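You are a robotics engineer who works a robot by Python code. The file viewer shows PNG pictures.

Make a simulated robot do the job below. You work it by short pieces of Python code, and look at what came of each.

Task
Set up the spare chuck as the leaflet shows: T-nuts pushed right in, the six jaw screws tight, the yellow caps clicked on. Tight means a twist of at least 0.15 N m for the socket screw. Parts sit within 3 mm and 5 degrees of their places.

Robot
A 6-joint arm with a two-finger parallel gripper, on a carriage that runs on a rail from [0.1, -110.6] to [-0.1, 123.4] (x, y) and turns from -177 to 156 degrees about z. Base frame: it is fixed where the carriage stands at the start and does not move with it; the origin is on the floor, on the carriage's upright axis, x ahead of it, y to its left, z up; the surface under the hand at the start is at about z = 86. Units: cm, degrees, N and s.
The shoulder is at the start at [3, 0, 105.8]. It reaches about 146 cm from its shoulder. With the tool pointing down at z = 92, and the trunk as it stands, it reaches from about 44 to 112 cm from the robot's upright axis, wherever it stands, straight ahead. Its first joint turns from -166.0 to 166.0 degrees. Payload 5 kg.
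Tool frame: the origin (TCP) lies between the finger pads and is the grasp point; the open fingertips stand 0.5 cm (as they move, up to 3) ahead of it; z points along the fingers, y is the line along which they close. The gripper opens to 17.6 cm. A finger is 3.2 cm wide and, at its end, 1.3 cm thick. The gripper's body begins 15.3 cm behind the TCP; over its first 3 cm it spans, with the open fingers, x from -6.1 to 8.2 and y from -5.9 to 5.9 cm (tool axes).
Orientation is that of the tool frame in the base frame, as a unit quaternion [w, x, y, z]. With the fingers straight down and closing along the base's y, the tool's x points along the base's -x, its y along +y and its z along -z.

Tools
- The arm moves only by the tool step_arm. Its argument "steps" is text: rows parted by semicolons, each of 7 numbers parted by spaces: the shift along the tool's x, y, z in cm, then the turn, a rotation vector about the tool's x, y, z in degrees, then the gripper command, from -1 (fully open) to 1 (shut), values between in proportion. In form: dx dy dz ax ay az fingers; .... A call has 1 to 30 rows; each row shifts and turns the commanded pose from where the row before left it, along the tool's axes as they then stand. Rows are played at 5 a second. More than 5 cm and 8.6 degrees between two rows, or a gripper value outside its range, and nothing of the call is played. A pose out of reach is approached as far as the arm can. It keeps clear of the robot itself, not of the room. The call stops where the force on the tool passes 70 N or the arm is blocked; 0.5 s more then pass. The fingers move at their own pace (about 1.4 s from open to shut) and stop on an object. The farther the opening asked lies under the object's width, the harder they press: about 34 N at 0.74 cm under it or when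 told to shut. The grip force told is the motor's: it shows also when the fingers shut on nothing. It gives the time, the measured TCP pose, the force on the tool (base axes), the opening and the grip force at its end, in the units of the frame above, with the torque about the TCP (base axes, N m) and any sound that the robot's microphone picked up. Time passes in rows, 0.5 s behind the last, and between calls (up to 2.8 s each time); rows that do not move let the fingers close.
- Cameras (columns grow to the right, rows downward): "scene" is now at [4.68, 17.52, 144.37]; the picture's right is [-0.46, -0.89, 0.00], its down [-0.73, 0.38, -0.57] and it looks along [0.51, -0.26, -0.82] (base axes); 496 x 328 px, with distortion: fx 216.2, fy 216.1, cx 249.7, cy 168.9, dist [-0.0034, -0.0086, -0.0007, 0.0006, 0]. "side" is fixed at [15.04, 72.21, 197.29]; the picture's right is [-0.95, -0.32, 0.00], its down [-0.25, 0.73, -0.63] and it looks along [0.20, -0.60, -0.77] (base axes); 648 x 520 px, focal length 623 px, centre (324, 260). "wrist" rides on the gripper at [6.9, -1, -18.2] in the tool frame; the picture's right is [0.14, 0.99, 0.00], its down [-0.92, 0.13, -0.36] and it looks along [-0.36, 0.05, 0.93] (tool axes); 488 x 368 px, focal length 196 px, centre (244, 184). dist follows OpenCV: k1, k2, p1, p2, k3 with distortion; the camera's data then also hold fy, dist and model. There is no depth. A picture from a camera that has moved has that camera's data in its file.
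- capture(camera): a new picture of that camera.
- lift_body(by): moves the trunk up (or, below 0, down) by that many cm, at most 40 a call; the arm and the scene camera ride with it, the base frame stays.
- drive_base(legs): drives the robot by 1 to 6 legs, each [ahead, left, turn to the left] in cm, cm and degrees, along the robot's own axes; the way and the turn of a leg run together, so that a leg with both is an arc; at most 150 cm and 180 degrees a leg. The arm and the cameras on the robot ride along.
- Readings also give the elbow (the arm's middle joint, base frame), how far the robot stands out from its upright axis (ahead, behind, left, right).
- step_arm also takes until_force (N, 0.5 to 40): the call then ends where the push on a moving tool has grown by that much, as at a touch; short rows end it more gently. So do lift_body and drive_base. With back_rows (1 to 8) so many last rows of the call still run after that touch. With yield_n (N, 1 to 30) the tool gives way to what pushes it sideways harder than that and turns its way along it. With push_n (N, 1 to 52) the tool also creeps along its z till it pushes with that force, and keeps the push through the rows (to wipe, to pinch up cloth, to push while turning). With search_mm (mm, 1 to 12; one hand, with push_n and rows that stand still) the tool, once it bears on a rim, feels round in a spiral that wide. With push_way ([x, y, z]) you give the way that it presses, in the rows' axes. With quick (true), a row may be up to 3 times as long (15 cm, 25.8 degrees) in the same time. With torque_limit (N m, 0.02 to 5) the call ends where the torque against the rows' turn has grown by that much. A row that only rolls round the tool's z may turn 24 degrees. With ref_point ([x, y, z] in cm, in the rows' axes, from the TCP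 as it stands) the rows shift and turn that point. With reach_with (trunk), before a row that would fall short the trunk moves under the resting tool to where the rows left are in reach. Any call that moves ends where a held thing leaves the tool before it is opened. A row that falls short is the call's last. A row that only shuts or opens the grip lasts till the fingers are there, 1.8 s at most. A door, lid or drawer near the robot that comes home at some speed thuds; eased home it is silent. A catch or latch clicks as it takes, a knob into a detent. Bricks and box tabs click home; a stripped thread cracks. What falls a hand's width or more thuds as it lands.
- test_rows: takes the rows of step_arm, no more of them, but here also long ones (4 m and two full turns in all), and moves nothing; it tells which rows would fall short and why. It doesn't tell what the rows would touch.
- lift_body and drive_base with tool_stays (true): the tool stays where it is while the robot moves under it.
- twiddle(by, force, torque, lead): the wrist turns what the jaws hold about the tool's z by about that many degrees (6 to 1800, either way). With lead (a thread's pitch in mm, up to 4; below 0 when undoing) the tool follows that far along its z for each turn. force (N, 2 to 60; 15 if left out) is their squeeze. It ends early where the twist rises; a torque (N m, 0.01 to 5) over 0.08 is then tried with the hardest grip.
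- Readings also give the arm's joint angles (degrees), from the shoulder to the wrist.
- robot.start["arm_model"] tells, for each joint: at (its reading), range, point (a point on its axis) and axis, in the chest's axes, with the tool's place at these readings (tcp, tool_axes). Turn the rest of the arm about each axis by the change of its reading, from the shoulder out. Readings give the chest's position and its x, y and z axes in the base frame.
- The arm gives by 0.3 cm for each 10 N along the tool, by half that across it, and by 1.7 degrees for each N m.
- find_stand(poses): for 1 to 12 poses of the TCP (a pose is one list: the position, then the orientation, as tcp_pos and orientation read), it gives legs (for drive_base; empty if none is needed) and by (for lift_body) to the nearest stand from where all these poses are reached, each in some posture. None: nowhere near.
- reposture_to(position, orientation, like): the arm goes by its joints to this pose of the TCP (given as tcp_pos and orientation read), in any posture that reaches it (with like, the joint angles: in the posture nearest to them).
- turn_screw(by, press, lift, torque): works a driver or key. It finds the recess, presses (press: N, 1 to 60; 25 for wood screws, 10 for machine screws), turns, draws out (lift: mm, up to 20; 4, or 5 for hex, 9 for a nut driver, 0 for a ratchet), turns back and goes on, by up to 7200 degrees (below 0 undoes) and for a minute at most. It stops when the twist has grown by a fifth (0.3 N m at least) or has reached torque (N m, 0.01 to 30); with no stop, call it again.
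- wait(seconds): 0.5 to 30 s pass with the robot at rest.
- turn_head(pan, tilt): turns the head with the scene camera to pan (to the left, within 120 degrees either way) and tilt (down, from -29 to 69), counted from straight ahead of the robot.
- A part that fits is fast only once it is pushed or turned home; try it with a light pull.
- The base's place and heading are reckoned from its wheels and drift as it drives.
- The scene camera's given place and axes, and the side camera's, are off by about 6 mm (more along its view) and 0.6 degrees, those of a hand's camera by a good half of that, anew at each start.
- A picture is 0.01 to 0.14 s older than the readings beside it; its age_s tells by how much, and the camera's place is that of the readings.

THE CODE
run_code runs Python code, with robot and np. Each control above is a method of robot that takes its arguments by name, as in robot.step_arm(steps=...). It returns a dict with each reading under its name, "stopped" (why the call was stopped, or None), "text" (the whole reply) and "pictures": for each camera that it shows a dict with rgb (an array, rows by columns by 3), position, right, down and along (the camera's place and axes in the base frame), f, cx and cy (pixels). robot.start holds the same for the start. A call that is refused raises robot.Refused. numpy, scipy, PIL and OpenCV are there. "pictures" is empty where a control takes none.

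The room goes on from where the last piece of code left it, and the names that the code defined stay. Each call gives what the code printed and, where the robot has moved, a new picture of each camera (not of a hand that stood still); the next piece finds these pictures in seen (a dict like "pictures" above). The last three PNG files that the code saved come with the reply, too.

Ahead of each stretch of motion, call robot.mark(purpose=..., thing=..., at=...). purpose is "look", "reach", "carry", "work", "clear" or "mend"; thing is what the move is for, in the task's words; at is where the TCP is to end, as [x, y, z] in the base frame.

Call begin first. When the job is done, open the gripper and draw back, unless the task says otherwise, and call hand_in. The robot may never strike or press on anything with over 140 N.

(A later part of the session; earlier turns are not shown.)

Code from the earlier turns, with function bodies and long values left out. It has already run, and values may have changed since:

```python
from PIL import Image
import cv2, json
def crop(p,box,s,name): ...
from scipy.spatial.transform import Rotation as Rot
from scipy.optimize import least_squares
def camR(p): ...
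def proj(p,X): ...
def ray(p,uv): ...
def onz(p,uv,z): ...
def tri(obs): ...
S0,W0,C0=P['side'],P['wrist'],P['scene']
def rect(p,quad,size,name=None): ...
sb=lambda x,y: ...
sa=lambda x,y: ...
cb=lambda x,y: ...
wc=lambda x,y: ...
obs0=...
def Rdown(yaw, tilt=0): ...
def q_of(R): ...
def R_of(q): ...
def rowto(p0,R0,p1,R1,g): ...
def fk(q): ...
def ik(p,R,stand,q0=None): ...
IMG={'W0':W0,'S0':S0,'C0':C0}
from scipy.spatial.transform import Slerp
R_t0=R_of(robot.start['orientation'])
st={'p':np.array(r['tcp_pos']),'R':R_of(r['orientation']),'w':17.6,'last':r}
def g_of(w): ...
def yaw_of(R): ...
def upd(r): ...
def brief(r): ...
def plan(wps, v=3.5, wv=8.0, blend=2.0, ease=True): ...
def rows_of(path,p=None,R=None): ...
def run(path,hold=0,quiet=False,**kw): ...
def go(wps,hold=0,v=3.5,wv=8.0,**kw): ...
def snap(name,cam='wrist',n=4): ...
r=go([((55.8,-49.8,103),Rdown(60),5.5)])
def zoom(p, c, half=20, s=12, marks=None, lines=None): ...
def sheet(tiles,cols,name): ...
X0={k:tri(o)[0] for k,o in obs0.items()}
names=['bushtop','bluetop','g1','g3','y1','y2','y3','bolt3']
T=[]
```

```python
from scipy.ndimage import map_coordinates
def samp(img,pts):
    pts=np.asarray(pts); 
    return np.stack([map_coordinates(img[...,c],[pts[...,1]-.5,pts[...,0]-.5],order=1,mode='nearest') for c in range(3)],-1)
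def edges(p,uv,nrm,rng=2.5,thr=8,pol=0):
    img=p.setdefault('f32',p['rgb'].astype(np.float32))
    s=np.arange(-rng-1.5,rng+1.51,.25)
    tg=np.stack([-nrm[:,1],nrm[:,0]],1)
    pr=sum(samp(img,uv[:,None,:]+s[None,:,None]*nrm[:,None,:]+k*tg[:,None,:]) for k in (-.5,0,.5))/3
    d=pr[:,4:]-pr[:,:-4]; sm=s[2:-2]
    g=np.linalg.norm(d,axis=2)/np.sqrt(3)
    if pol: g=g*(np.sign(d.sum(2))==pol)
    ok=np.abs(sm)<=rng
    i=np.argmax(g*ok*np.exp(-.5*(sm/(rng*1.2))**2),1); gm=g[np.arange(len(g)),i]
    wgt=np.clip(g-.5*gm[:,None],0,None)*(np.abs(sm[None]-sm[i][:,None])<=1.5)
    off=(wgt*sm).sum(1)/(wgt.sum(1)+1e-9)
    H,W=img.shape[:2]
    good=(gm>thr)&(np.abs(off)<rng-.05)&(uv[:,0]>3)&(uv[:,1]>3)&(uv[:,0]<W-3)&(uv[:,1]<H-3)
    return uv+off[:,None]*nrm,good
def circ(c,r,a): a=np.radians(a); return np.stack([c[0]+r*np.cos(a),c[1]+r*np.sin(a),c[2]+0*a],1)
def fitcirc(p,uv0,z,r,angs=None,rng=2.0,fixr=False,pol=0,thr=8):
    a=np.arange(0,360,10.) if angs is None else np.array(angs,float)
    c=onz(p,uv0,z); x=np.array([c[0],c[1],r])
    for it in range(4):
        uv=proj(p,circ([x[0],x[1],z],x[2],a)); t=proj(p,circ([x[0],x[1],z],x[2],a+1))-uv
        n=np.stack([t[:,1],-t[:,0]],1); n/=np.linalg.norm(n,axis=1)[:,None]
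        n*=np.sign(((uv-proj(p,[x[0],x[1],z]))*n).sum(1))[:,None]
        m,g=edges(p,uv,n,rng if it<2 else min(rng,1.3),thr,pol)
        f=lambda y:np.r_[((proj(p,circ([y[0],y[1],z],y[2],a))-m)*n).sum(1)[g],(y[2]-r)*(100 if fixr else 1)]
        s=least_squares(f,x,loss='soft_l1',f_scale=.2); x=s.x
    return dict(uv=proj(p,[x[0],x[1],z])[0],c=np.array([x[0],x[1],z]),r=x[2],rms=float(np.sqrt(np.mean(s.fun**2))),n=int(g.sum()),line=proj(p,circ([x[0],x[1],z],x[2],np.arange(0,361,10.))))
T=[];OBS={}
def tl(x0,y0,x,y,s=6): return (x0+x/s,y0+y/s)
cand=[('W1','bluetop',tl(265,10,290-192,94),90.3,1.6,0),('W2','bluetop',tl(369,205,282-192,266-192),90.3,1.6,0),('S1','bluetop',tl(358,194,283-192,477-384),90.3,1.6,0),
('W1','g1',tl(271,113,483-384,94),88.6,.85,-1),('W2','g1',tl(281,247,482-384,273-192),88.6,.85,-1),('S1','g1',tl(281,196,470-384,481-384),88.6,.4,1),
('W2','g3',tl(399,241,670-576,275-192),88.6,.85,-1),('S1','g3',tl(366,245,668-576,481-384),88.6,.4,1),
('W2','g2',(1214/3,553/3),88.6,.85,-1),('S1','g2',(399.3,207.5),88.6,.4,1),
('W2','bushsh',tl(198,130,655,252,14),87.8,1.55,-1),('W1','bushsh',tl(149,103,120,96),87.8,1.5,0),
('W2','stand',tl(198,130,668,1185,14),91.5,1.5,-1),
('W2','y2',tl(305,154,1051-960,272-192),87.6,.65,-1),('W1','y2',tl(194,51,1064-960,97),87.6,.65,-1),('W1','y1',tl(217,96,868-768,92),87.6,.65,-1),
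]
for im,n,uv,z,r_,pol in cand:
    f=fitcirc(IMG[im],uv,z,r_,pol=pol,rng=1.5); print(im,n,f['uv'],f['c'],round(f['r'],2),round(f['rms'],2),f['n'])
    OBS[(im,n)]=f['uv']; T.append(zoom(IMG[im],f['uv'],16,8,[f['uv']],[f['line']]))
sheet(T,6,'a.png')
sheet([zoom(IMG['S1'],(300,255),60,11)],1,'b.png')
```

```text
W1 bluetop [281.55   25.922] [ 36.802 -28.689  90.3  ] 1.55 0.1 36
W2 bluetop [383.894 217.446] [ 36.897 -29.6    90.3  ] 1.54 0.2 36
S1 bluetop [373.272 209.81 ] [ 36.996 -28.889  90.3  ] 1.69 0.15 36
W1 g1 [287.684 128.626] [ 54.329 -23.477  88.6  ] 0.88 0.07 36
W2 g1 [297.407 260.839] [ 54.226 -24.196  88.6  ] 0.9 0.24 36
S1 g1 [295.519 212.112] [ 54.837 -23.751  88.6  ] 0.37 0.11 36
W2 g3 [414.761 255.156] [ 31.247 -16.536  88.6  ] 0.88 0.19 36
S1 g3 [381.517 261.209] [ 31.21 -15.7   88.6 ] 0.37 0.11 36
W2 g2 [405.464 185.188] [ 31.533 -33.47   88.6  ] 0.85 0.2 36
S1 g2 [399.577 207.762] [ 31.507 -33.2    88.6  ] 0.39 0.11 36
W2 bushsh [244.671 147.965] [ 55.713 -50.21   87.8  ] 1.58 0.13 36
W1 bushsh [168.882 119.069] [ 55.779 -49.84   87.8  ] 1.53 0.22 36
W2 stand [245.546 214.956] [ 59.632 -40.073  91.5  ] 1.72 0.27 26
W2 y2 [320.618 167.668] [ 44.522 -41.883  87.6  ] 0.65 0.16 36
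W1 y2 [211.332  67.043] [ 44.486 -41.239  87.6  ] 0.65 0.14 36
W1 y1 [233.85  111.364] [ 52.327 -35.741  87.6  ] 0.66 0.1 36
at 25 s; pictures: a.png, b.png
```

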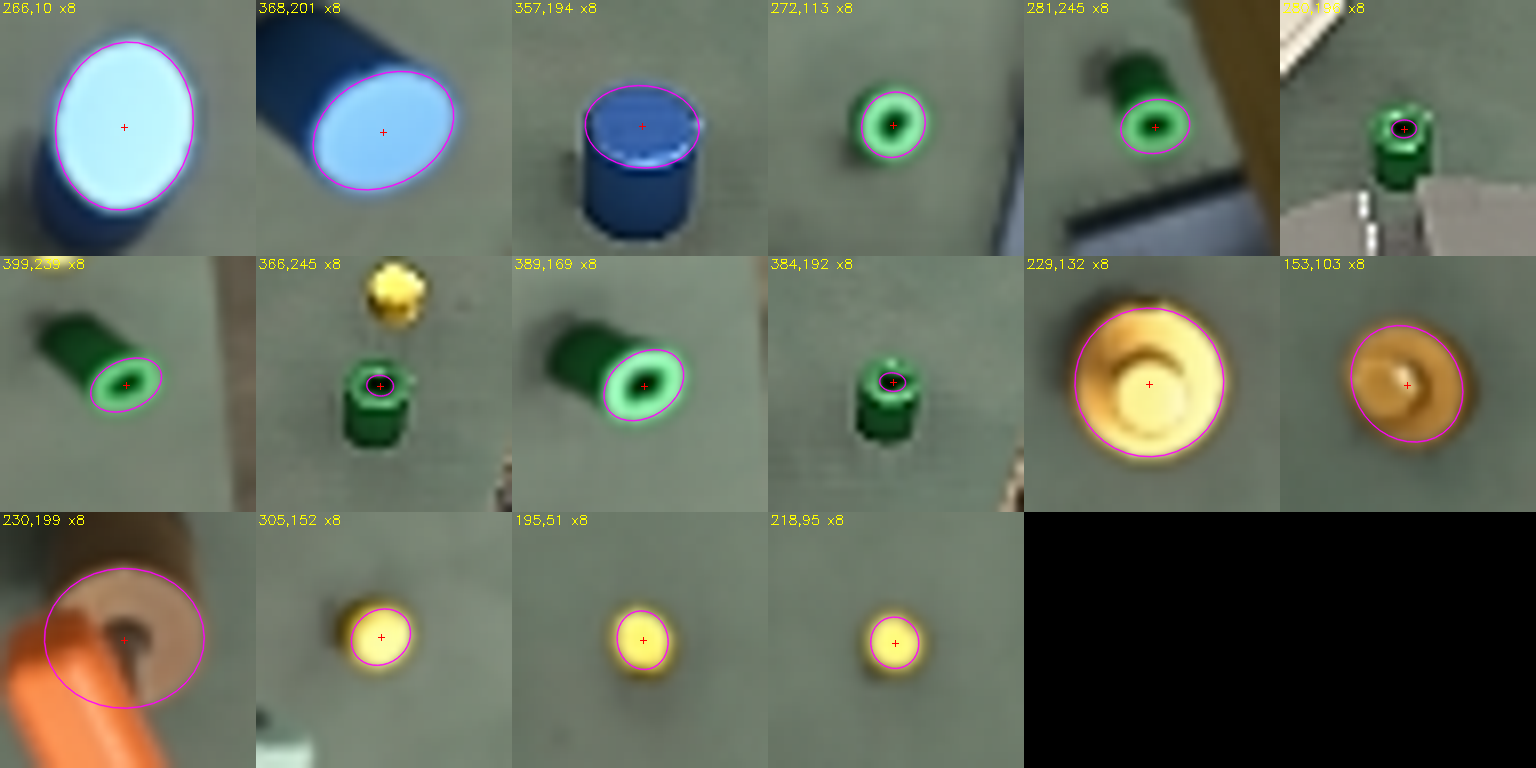

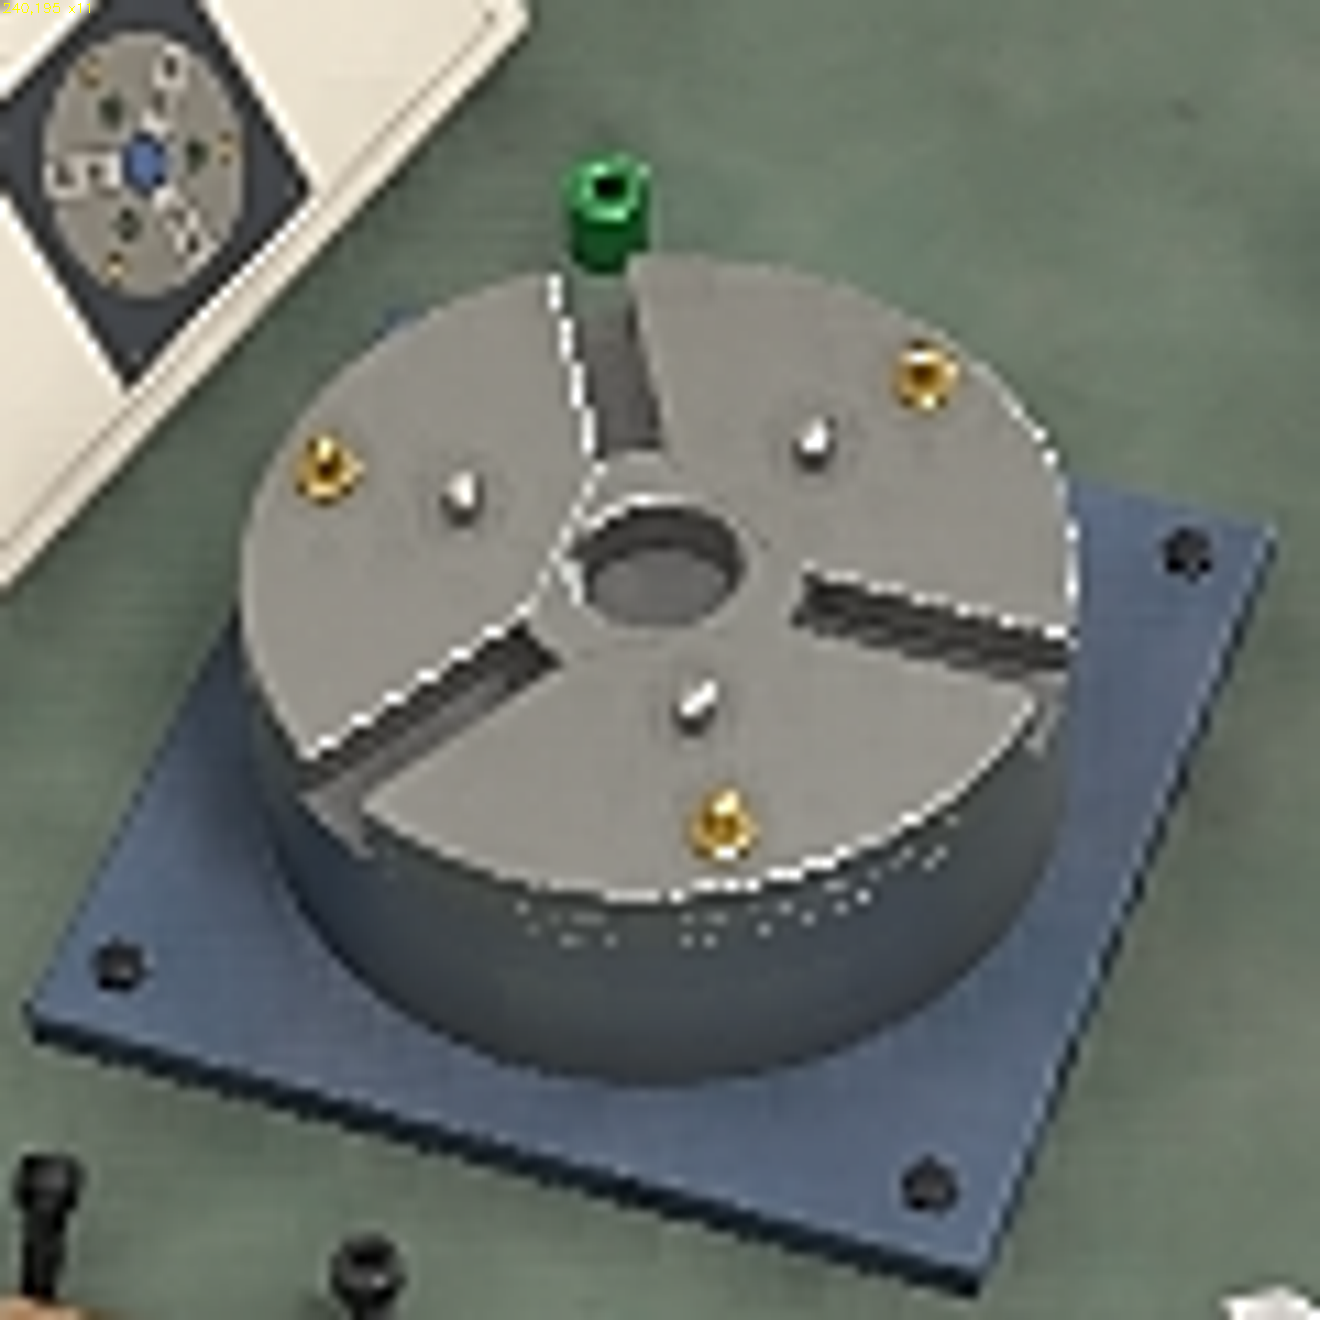

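```python
Rc_nom=Rot.from_matrix(np.array([(IMG[k]['Rt'].inv().as_matrix()@camR(IMG[k]).T) for k in ('W0','W1','W2')])).mean()  # cam->tool
tc_nom=np.array([6.9,-1.0,-18.2])
def tool_from_pic(p):
    Rt=Rot.from_matrix(camR(p).T)*Rc_nom.inv(); return p['position']-Rt.apply(tc_nom),Rt
def tool_avg(p):
    a,Ra=tool_from_pic(p); return (a+p['tcp'])/2, Rot.concatenate([Ra,p['Rt']]).mean()
class Prob:
    def __init__(s): s.n=[];s.v={};s.pri={};s.res=[]
    def add(s,n,v,sig=None,mean=None):
        v=np.atleast_1d(np.array(v,float))
        if n not in s.v: s.n.append(n)
        s.v[n]=v
        if sig is not None: s.pri[n]=((v if mean is None else np.array(mean,float)).copy(),np.ones_like(v)*sig)
    def unpack(s,x):
        d={};i=0
        for n in s.n: k=len(s.v[n]); d[n]=x[i:i+k]; i+=k
        return d
    def fun(s,x):
        d=s.unpack(x); d['_c']={}
        return np.concatenate([np.ravel(f(d)) for f in s.res]+[(d[n]-m)/sg for n,(m,sg) in s.pri.items()])
    def solve(s,loss='soft_l1',nfev=40):
        x=np.concatenate([s.v[n] for n in s.n]); o=least_squares(s.fun,x,loss=loss,f_scale=2.0,max_nfev=nfev,x_scale='jac')
        s.v=s.unpack(o.x); C=np.linalg.pinv(o.jac.T@o.jac); s.sd=s.unpack(np.sqrt(np.diag(C))); s.o=o; return o
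def mkcam(p,pos,R):
    q={k:p[k] for k in ('f','cx','cy','fy','dist','rgb','f32') if k in p}; M=R.as_matrix().T
    q.update(position=pos,right=M[0],down=M[1],along=M[2]); return q
def rv(d): return Rot.from_rotvec(np.radians(d))
def toolpose(d,k):
    p=IMG[k]
    if 'T0' not in p: p['T0']=tool_avg(p)
    a,Ra=p['T0']; e=d['e'+k]; pos,R=a+e[:3],rv(e[3:])*Ra
    if k=='W0': Rd=rv([0,0,d['drift'][2]]); pos=Rd.apply(pos-[50,-10,0])+[50+d['drift'][0],-10+d['drift'][1],0]; R=Rd*R
    return pos,R
def cam(d,k):
    c=d.setdefault('_c',{})
    if k in c: return c[k]
    p=IMG[k]
    if k[0]=='W':
        pos,R=toolpose(d,k); he=d['he']
        q=mkcam(p,pos+R.apply(tc_nom+he[:3]),R*rv(he[3:])*Rc_nom)
    else:
        e=d['side' if k[0]=='S' else 'scene']; R=Rot.from_matrix(camR(p if k[0]=='C' else S0).T); pos=(p if k[0]=='C' else S0)['position']+R.apply(e[:3]); R=R*rv(e[3:])
        if k=='C0': Rd=rv([0,0,d['drift'][2]]); pos=Rd.apply(pos-[50,-10,0])+[50+d['drift'][0],-10+d['drift'][1],0]; R=Rd*R
        q=mkcam(p,pos,R)
    c[k]=q; return q
PO=[]
idn={id(S0):'S1',id(C0):'C0',id(W0):'W0'}
for n,o in obs0.items():
    if n in('y1','y2','y3','key','s1','j1h2'): continue
    for p,uv in o:
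        if (idn[id(p)],n) not in OBS: PO.append((idn[id(p)],n,np.array(uv),.45))
for (im,n),uv in OBS.items():
    if n[0]!='y': PO.append((im,n,uv,.2))
w1=lambda x,y:np.array(tl(316,48,x,y,12))
for n,uv in dict(bore=w1(680,697),pinA=w1(617,966),pinB=w1(538,520),pinC=w1(980,582),bolt3=w1(157,93),bolt1=w1(750,1217),r1=w1(1313,1157),s2=w1(1295,851)).items(): PO.append(('W1',n,uv,.35))
PO+=[('W2','bolt3',np.array(tl(355,243,1436-1344,272-192)),.35),('W2','bushtop',np.array(tl(198,130,657,277,14)),.25),('W1','bushtop',np.array(tl(149,103,101,97)),.35),('W1','stand',np.array((213.6,145.3)),1.0)]
FT=[('W2','W2',(1,-1),tl(198,130,362,365,14),.4),('W2','W2',(-1,-1),tl(198,130,328,750,14),.8),('W2','W2',(1,1),tl(198,130,1055,455,14),.4),('W2','W2',(-1,1),tl(198,130,988,825,14),.4),
('W1','W1',(1,-1),tl(105,140,538,133,10),.4),('W1','W1',(-1,-1),tl(105,140,541,447,10),.4),('W1','W1',(1,1),tl(315,165,218,120,10),.4),('W1','W1',(-1,1),tl(315,165,132,395,10),.4),
('S2','W2',(-1,-1),tl(255,15,398,608,7),.5),('S2','W2',(1,-1),tl(255,15,465,572,7),.5)]
B=Prob()
B.add('he',np.zeros(6),np.r_[[.3]*3,[.3]*3]); B.add('side',np.zeros(6),np.r_[.5,.5,.9,.5,.5,.5]); B.add('scene',np.zeros(6),np.r_[.5,.5,.9,.5,.5,.5]); B.add('drift',np.zeros(3),np.r_[.4,.6,.4])
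for k in ('W0','W1','W2'): B.add('e'+k,np.zeros(6),np.r_[[.06]*3,[.08]*3])
for n in set(o[1] for o in PO): B.add(n,X0.get(n,[55.7,-50,87.8]))
B.add('hw',[1.6],.05); B.add('ztW1',[.5],.05); B.add('ztW2',[2.8],.5)
def res_pts(d):
    out=[]
    for im in sorted(set(o[0] for o in PO)):
        L=[o for o in PO if o[0]==im]
        out.append(((proj(cam(d,im),[d[o[1]] for o in L])-np.array([o[2] for o in L]))/np.array([o[3] for o in L])[:,None]).ravel())
    return np.concatenate(out)
def res_ft(d):
    out=[]
    for im,k,(sx,sy),uv,sg in FT:
        pos,R=toolpose(d,k); X=pos+R.apply([sx*d['hw'][0],sy*IMG[k]['w']/2,d['zt'+k][0]])
        out.append((proj(cam(d,im),X)[0]-uv)/sg)
    return np.concatenate(out)
B.res=[res_pts,res_ft]; o=B.solve()
print(o.cost,len(o.fun))
for n in sorted(B.n): print(n,B.v[n],B.sd[n])
print(res_ft(dict(B.v)).reshape(-1,2))
```

```text
29.078474257112983 292
bluetop [ 36.688 -28.766  89.387] [0.122 0.095 0.148]
bolt1 [56.578 -1.036 87.248] [0.137 0.192 0.194]
bolt2 [39.555 -0.994 87.354] [0.209 0.276 0.389]
bolt3 [ 39.582 -18.06   87.246] [0.135 0.13  0.173]
bore [48.084 -9.528 93.224] [0.119 0.151 0.165]
bushsh [ 55.922 -50.157  87.247] [0.079 0.069 0.215]
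bushtop [ 55.862 -50.184  88.993] [0.08  0.07  0.185]
drift [0.011 0.034 0.065] [0.102 0.101 0.127]
eW0 [ 0.001  0.003  0.031 -0.017  0.006 -0.002] [0.059 0.059 0.054 0.074 0.077 0.077]
eW1 [ 0.062 -0.001  0.003  0.035 -0.041 -0.004] [0.06  0.054 0.052 0.074 0.079 0.066]
eW2 [-0.062  0.    -0.026 -0.03   0.026  0.037] [0.061 0.055 0.058 0.079 0.079 0.068]
g1 [ 54.515 -23.545  87.816] [0.095 0.102 0.165]
g2 [ 31.221 -32.839  87.823] [0.145 0.105 0.153]
g3 [ 30.99  -15.497  87.826] [0.157 0.141 0.162]
he [-0.19  -0.376  0.121 -0.299  0.113  0.178] [0.06  0.07  0.068 0.159 0.162 0.118]
hw [1.589] [0.017]
j1h1 [34.982  3.897 87.369] [0.184 0.213 0.184]
j2h1 [39.057 16.496 87.468] [0.219 0.278 0.336]
j3h1 [33.309 34.03  87.455] [0.248 0.33  0.317]
j3h2 [33.248 31.809 87.44 ] [0.244 0.322 0.318]
nipA [55.089 -9.548 93.691] [0.122 0.158 0.179]
nipB [ 44.603 -15.646  93.694] [0.123 0.136 0.169]
nipC [44.586 -3.505 93.724] [0.14  0.177 0.165]
pinA [52.146 -9.572 94.019] [0.112 0.15  0.166]
pinB [ 46.012 -13.098  94.035] [0.116 0.137 0.162]
pinC [45.969 -6.    93.983] [0.127 0.164 0.16 ]
r1 [54.049  9.506 87.291] [0.158 0.234 0.192]
r2 [54.084 13.671 87.306] [0.176 0.251 0.204]
r4 [54.019 22.09  87.336] [0.194 0.284 0.211]
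r5 [53.989 26.258 87.271] [0.236 0.311 0.326]
r6 [54.014 30.466 87.316] [0.241 0.324 0.325]
s2 [48.713  5.122 88.924] [0.152 0.214 0.182]
s3 [53.989 17.831 88.931] [0.183 0.266 0.201]
s4 [56.18  24.27  88.801] [0.234 0.305 0.322]
s5 [55.917 27.498 88.872] [0.236 0.314 0.317]
s6 [50.659 24.029 88.759] [0.227 0.301 0.32 ]
scene [ 0.2   -0.014  0.134 -0.249 -0.558  0.467] [0.297 0.326 0.34  0.253 0.217 0.171]
side [-0.016  0.355  1.229 -0.131  0.103  0.143] [0.367 0.416 0.606 0.161 0.148 0.182]
stand [ 60.075 -39.559  90.38 ] [0.079 0.08  0.173]
t1h1 [43.152 10.754 87.771] [0.18  0.237 0.191]
t1h2 [40.968 10.438 87.727] [0.182 0.236 0.19 ]
t2h1 [46.376 26.375 87.472] [0.229 0.307 0.32 ]
t2h2 [44.539 25.127 87.094] [0.229 0.303 0.326]
t3h1 [33.598 20.235 87.745] [0.227 0.285 0.332]
t3h2 [31.76  21.378 87.829] [0.23  0.288 0.331]
ztW1 [0.491] [0.049]
ztW2 [2.915] [0.104]
[[ 0.707 -0.04 ]
 [-0.054 -0.518]
 [ 0.746  0.263]
 [-0.272  0.247]
 [-0.925  0.475]
 [-0.059 -1.08 ]
 [-0.114 -0.547]
 [-1.413  0.95 ]
 [ 1.167  0.087]
 [ 1.065  0.082]]
at 25 s; pictures: none, as the robot has not moved
```

```python
pos,R=toolpose(B.v,'W2'); print(pos,R.as_quat())
LOG=[]
st['p']=pos.copy(); st['R']=Rdown(60)
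def run(path,hold=0,quiet=False,**kw):
    path=list(path)+[path[-1]]*hold
    rows=rows_of(path)
    for i in range(0,len(rows),30):
        r=robot.step_arm(steps='; '.join(rows[i:i+30]),**kw)
        if r['stopped']: break
    st['w']=path[-1][2]; st['last']=r
    mp,mR=np.array(r['tcp_pos'],float),R_of(r['orientation'])
    cp,cR=tool_from_pic(r['pictures']['wrist']) if 'wrist' in r['pictures'] else (mp,mR)
    st['mp'],st['mR'],st['cp']=mp,mR,cp
    LOG.append((path[-1][0],mp,cp,r['wrist_force'],r['stopped']))
    if not quiet:
        brief(r); print('   aim',np.round(path[-1][0],2),'err',np.round(mp-path[-1][0],2),np.round(cp-path[-1][0],2),np.round((mR*path[-1][1].inv()).as_rotvec(degrees=True),2))
    if r['stopped'] or any(k in kw for k in ('push_n','yield_n')): st['p']=(mp+cp)/2; st['R']=mR
    else: st['p']=np.array(path[-1][0],float); st['R']=path[-1][1]
    return r
def snap(name,cam='wrist',n=4):
    ps=[robot.capture(camera=cam) for i in range(n)]
    p=dict(ps[-1]['pictures'][cam]); p['rgb']=np.round(np.mean([q['pictures'][cam]['rgb'].astype(float) for q in ps],0)).astype(np.uint8)
    L=st['last']; p['tcp']=np.array(L['tcp_pos'],float); p['Rt']=R_of(L['orientation']); p['w']=L['width']; p['cmd']=(st['p'].copy(),st['R'])
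    IMG[name]=p; return p
r=go([((55.89,-50.17,92.6),Rdown(60),3.2)])
snap('W3'); snap('S3','side')
sheet([zoom(IMG['W3'],(248,185),50,12)],1,'a.png')
```

```text
[ 55.939 -49.753 102.985] [ 0.501 -0.866 -0.     0.   ]
t 26.5 p [55.88, -49.95, 92.56] yaw 60.16 z [-0.001, 0.006, -1.0] F [-0.6, -0.7, 1.3] M [-0.03, -0.07, 0.0] w 3.19 gf 0.1 stop None
   | joints allow a turn about the tool's z of: [220.0, -120.0]
   aim [ 55.89 -50.17  92.6 ] err [-0.01  0.22 -0.04] [-0.01  0.22 -0.04] [0.36 0.07 0.16]
at 26 s; pictures: scene, wrist, side, a.png
```

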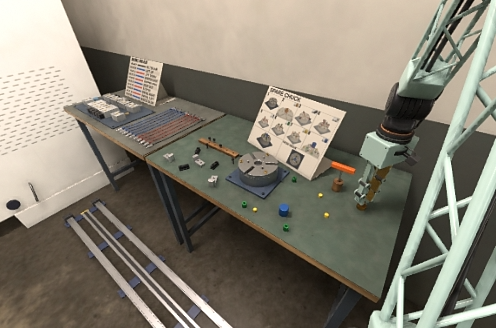

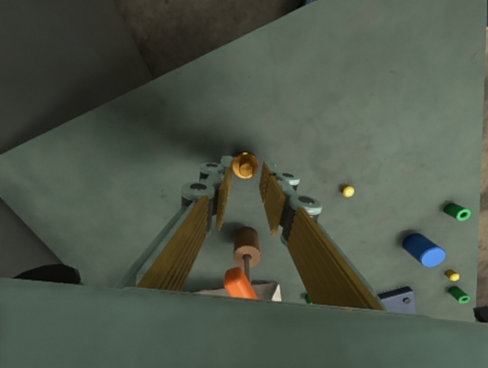

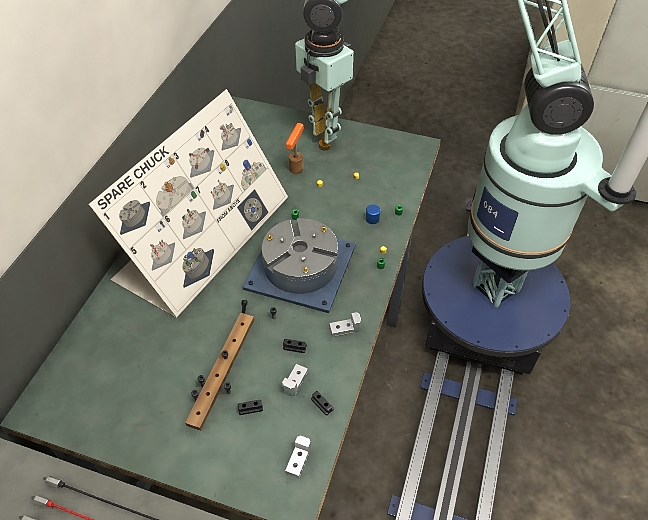

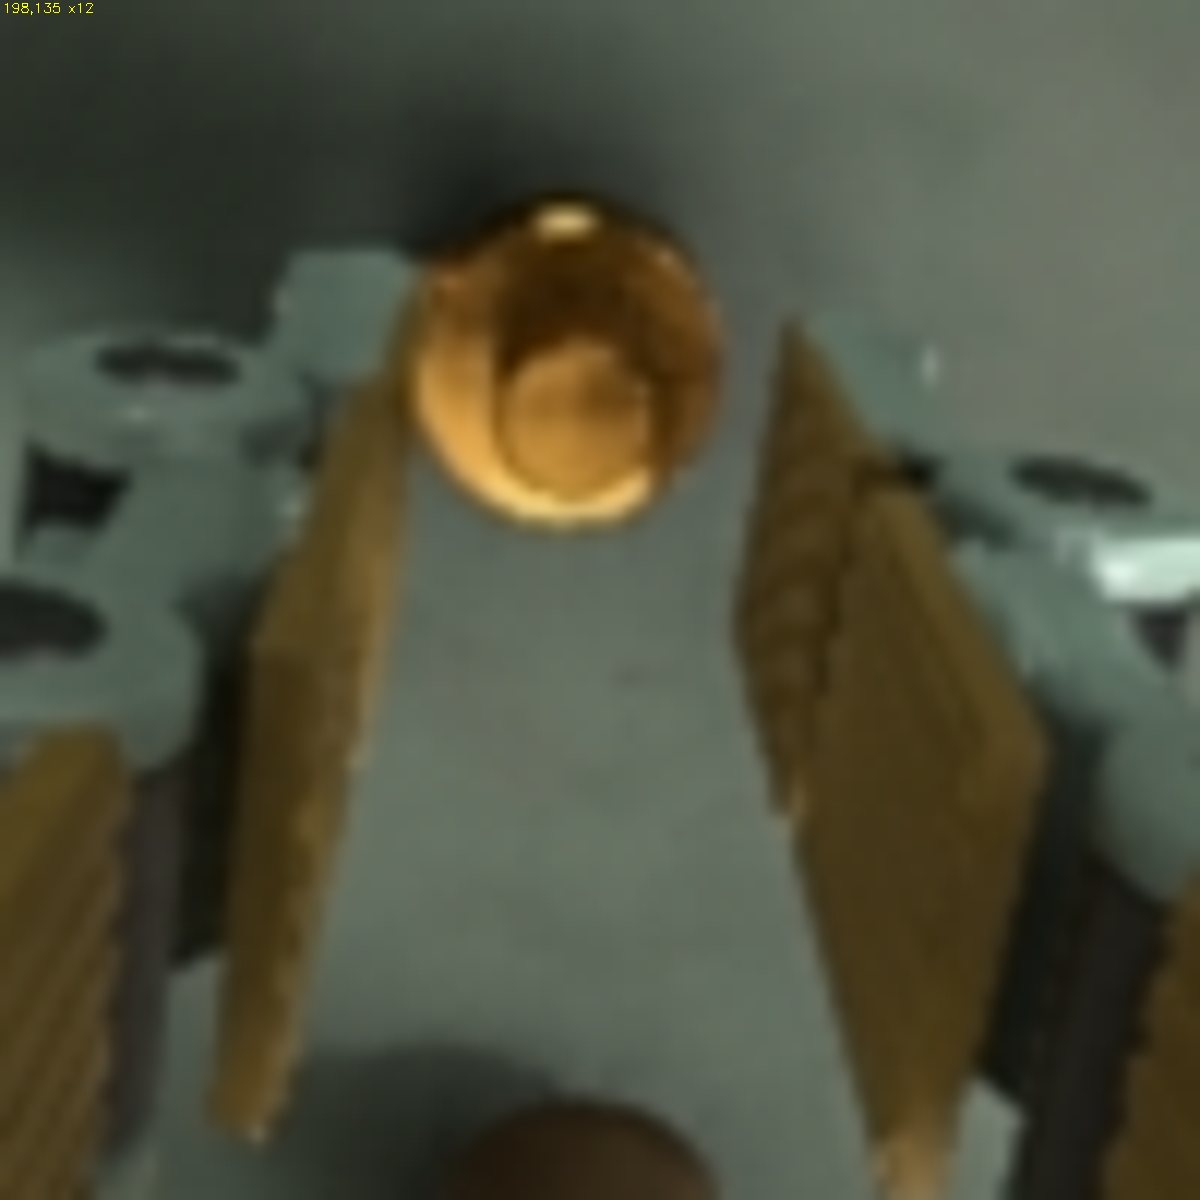

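```python
print(list(r['pictures'].keys()))
for p in (IMG['W3'],seen['wrist']):
    a,Ra=tool_from_pic(p); print(a,(Ra*Rdown(60).inv()).as_rotvec(degrees=True),p['age_s'])
T=[]
cand=[('W3','bluetop',(432,257),89.4,1.55,0),('W3','g2',(464,214),87.8,.85,-1),('W3','g3',(464,298),87.8,.85,-1),('W3','stand',(247,255),90.4,1.7,0),('W3','bushtop',tl(198,135,577,418,12),89,.7,0)]
for im,n,uv,z,r_,pol in cand:
    f=fitcirc(IMG[im],uv,z,r_,pol=pol,rng=2 if n!='bushtop' else 1,thr=4); print(im,n,f['uv'],f['c'],round(f['r'],2),round(f['rms'],2),f['n'])
    OBS[(im,n)]=f['uv']; T.append(zoom(IMG[im],f['uv'],20,8,[f['uv']],[f['line']])); PO.append((im,n,f['uv'],.25))
f=fitcirc(IMG['W3'],tl(198,135,568,372,12),87.4,1.55,angs=np.arange(-20,140,8),rng=1.2,fixr=True); print(f['uv'],f['c']); T.append(zoom(IMG['W3'],f['uv'],20,8,[f['uv']],[f['line']]))
sheet(T,3,'a.png')
FT+=[('W3','W3',(1,1),tl(198,135,788,312,12),.4),('W3','W3',(-1,1),tl(198,135,730,630,12),.4)]
B.add('eW3',np.zeros(6),np.r_[[.08]*3,[.12]*3]); B.add('ztW3',[2.95],.1)
B.solve()
for n in ('he','eW2','eW3','bushtop','bushsh','bluetop','g2','g3','stand','ztW2','ztW3'): print(n,B.v[n],B.sd[n])
pos,R=toolpose(B.v,'W3'); print(pos,(R*Rdown(60).inv()).as_rotvec(degrees=True), R.inv().apply(B.v['bushtop']-pos))
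```

```text
[]
[ 55.898 -50.106  92.735] [0.141 0.018 0.088] 0.028
[ 55.898 -50.106  92.735] [0.141 0.018 0.088] 0.028
W3 bluetop [433.389 257.854] [ 36.291 -28.828  89.4  ] 1.57 0.3 36
W3 g2 [463.689 215.094] [ 30.883 -32.929  87.8  ] 0.87 0.2 36
W3 g3 [464.407 299.677] [ 30.693 -15.651  87.8  ] 0.88 0.26 36
W3 stand [246.897 257.042] [ 59.813 -39.462  90.4  ] 1.8 0.25 32
W3 bushtop [245.681 170.564] [ 55.705 -50.137  89.   ] 0.8 0.37 34
[245.231 166.572] [ 55.738 -50.166  87.4  ]
he [-0.175 -0.366  0.126 -0.267  0.049  0.183] [0.056 0.064 0.065 0.147 0.148 0.117]
eW2 [-0.043  0.006 -0.03  -0.04   0.02   0.045] [0.05  0.047 0.052 0.075 0.074 0.064]
eW3 [-0.033 -0.012 -0.008  0.025  0.    -0.036] [0.056 0.056 0.063 0.101 0.104 0.08 ]
bushtop [ 55.929 -50.169  89.087] [0.059 0.056 0.157]
bushsh [ 55.957 -50.153  87.322] [0.064 0.061 0.196]
bluetop [ 36.738 -28.792  89.432] [0.101 0.089 0.123]
g2 [ 31.294 -32.858  87.849] [0.122 0.097 0.129]
g3 [ 31.07  -15.527  87.85 ] [0.136 0.13  0.14 ]
stand [ 60.093 -39.562  90.396] [0.064 0.076 0.142]
ztW2 [2.888] [0.095]
ztW3 [2.962] [0.079]
[ 55.856 -50.04   92.64 ] [0.274 0.046 0.088] [ 0.089 -0.138  3.552]
at 26 s; pictures: a.png
```

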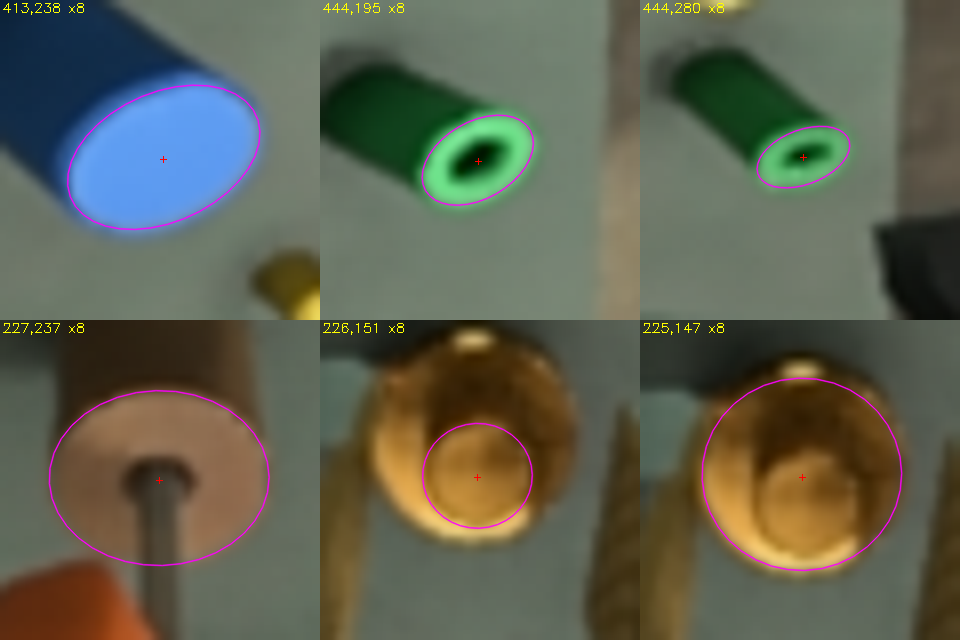

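```python
def run(path,hold=0,quiet=False,**kw):
    path=list(path)+[path[-1]]*hold
    rows=rows_of(path)
    for i in range(0,len(rows),30):
        r=robot.step_arm(steps='; '.join(rows[i:i+30]),**kw)
        if r['stopped']: break
    st['w']=path[-1][2]
    return after(r,path[-1],quiet,bool(r['stopped']) or any(k in kw for k in ('push_n','yield_n')))
def after(r,aim=None,quiet=False,reset=True):
    st['last']=r
    mp,mR=np.array(r['tcp_pos'],float),R_of(r['orientation'])
    cp,cR=tool_from_pic(robot.capture(camera='wrist')['pictures']['wrist'])
    st['mp'],st['mR']=(mp+cp)/2,Rot.concatenate([mR,cR]).mean()
    if not quiet:
        brief(r)
        if aim is not None: print('   aim',np.round(aim[0],2),'err',np.round(mp-aim[0],2),np.round(cp-aim[0],2),np.round((mR*aim[1].inv()).as_rotvec(degrees=True),2),np.round((cR*aim[1].inv()).as_rotvec(degrees=True),2))
        else: print('   avg',np.round(st['mp'],2))
    if reset: st['p']=st['mp'].copy(); st['R']=st['mR']
    else: st['p']=np.array(aim[0],float); st['R']=aim[1]
    return r
def grip(w,n=1,**kw): return run([(st['p'].copy(),st['R'],w)]*n,**kw)
st['p']=np.array([55.87,-50.09,92.62])
r=go([((55.93,-50.17,90.85),None,2.6)],v=1.0)
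r=grip(0,2)
snap('W4')
robot.mark(purpose='carry',thing='centre bush',at=[48.1,-9.5,96.7])
r=go([((55.5,-50,96),None,None),((50,-44,102),None,None),((48.1,-22,103),Rdown(30),None),((48.1,-9.5,101.5),Rdown(10),None)])
snap('W5'); snap('S5','side')
sheet([zoom(IMG['W4'],(248,185),40,9),zoom(IMG['W5'],(248,165),90,4)],2,'a.png')
```

```text
t 27.4 p [55.72, -50.22, 90.87] yaw 60.10 z [-0.001, 0.002, -1.0] F [-0.5, -0.3, 0.4] M [-0.01, -0.03, 0.02] w 2.61 gf 0.0 stop None
   | joints allow a turn about the tool's z of: [220.0, -120.0]
   aim [ 55.93 -50.17  90.85] err [-0.21 -0.05  0.02] [-0.03 -0.17  0.11] [0.1  0.06 0.1 ] [-0.01  0.02  0.07]
t 28.1 p [55.99, -50.25, 90.88] yaw 60.10 z [-0.001, 0.002, -1.0] F [0.1, 0.0, 0.6] M [-0.01, -0.01, 0.04] w 1.56 gf 33.5 stop None
   | mean force: [0.17, 0.2, 0.21]
   | joints allow a turn about the tool's z of: [220.0, -120.0]
   aim [ 55.93 -50.17  90.85] err [ 0.06 -0.08  0.03] [-0.07 -0.1   0.21] [0.1  0.06 0.1 ] [-0.04  0.08  0.1 ]
t 32.0 p [47.98, -9.45, 101.42] yaw 9.87 z [-0.002, -0.004, -1.0] F [0.1, -0.2, -1.5] M [0.01, -0.04, 0.0] w 1.56 gf 33.1 stop None
   | joints allow a turn about the tool's z of: [130.0, -210.0]
   aim [ 48.1  -9.5 101.5] err [-0.12  0.05 -0.08] [ 0.03 -0.01  0.07] [-0.24  0.09 -0.13] [-0.21  0.04 -0.15]
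at 32 s; pictures: scene, wrist, side, a.png
```

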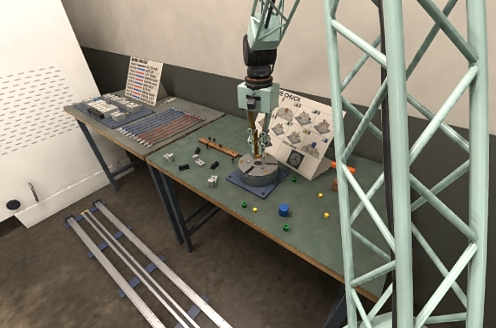

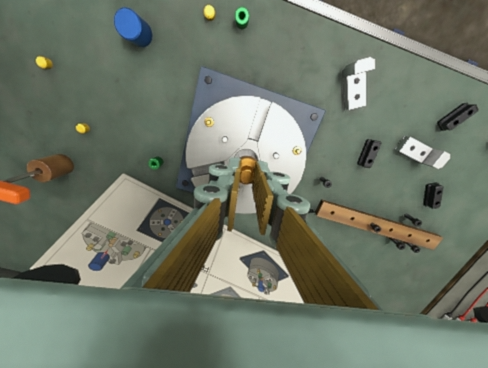

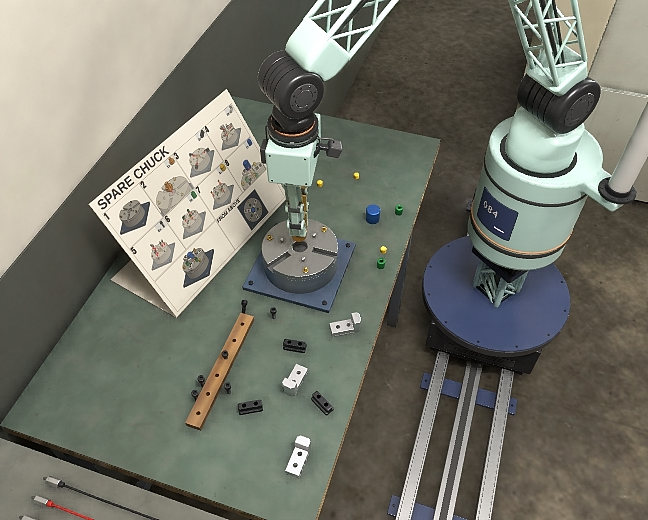

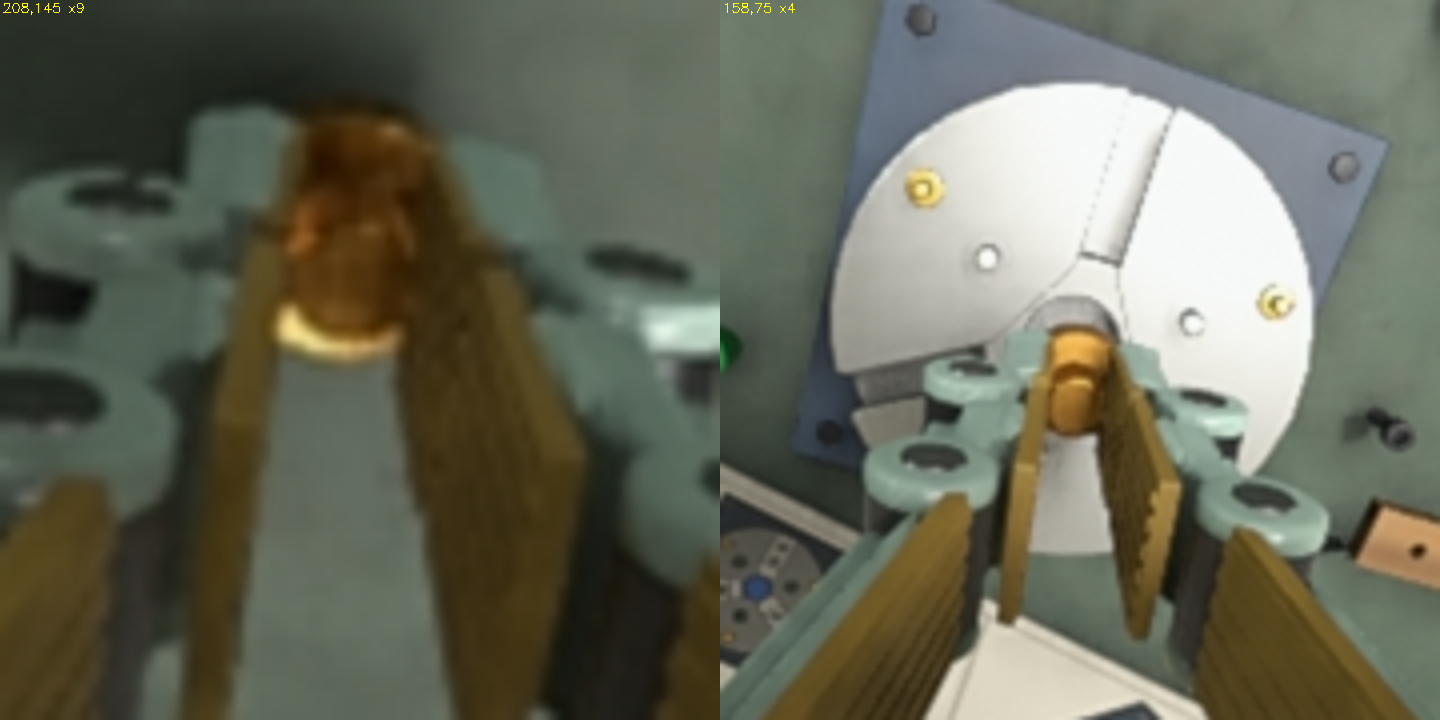

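```python
snap('W5',n=8)
crop(IMG['W5'],(300,40,488,270),6,'a.png')
crop(IMG['W5'],(60,190,300,300),6,'b.png')
sheet([zoom(IMG['W5'],(246,140),70,10)],1,'c.png')
```

```text
at 32 s; pictures: a.png, b.png, c.png
```

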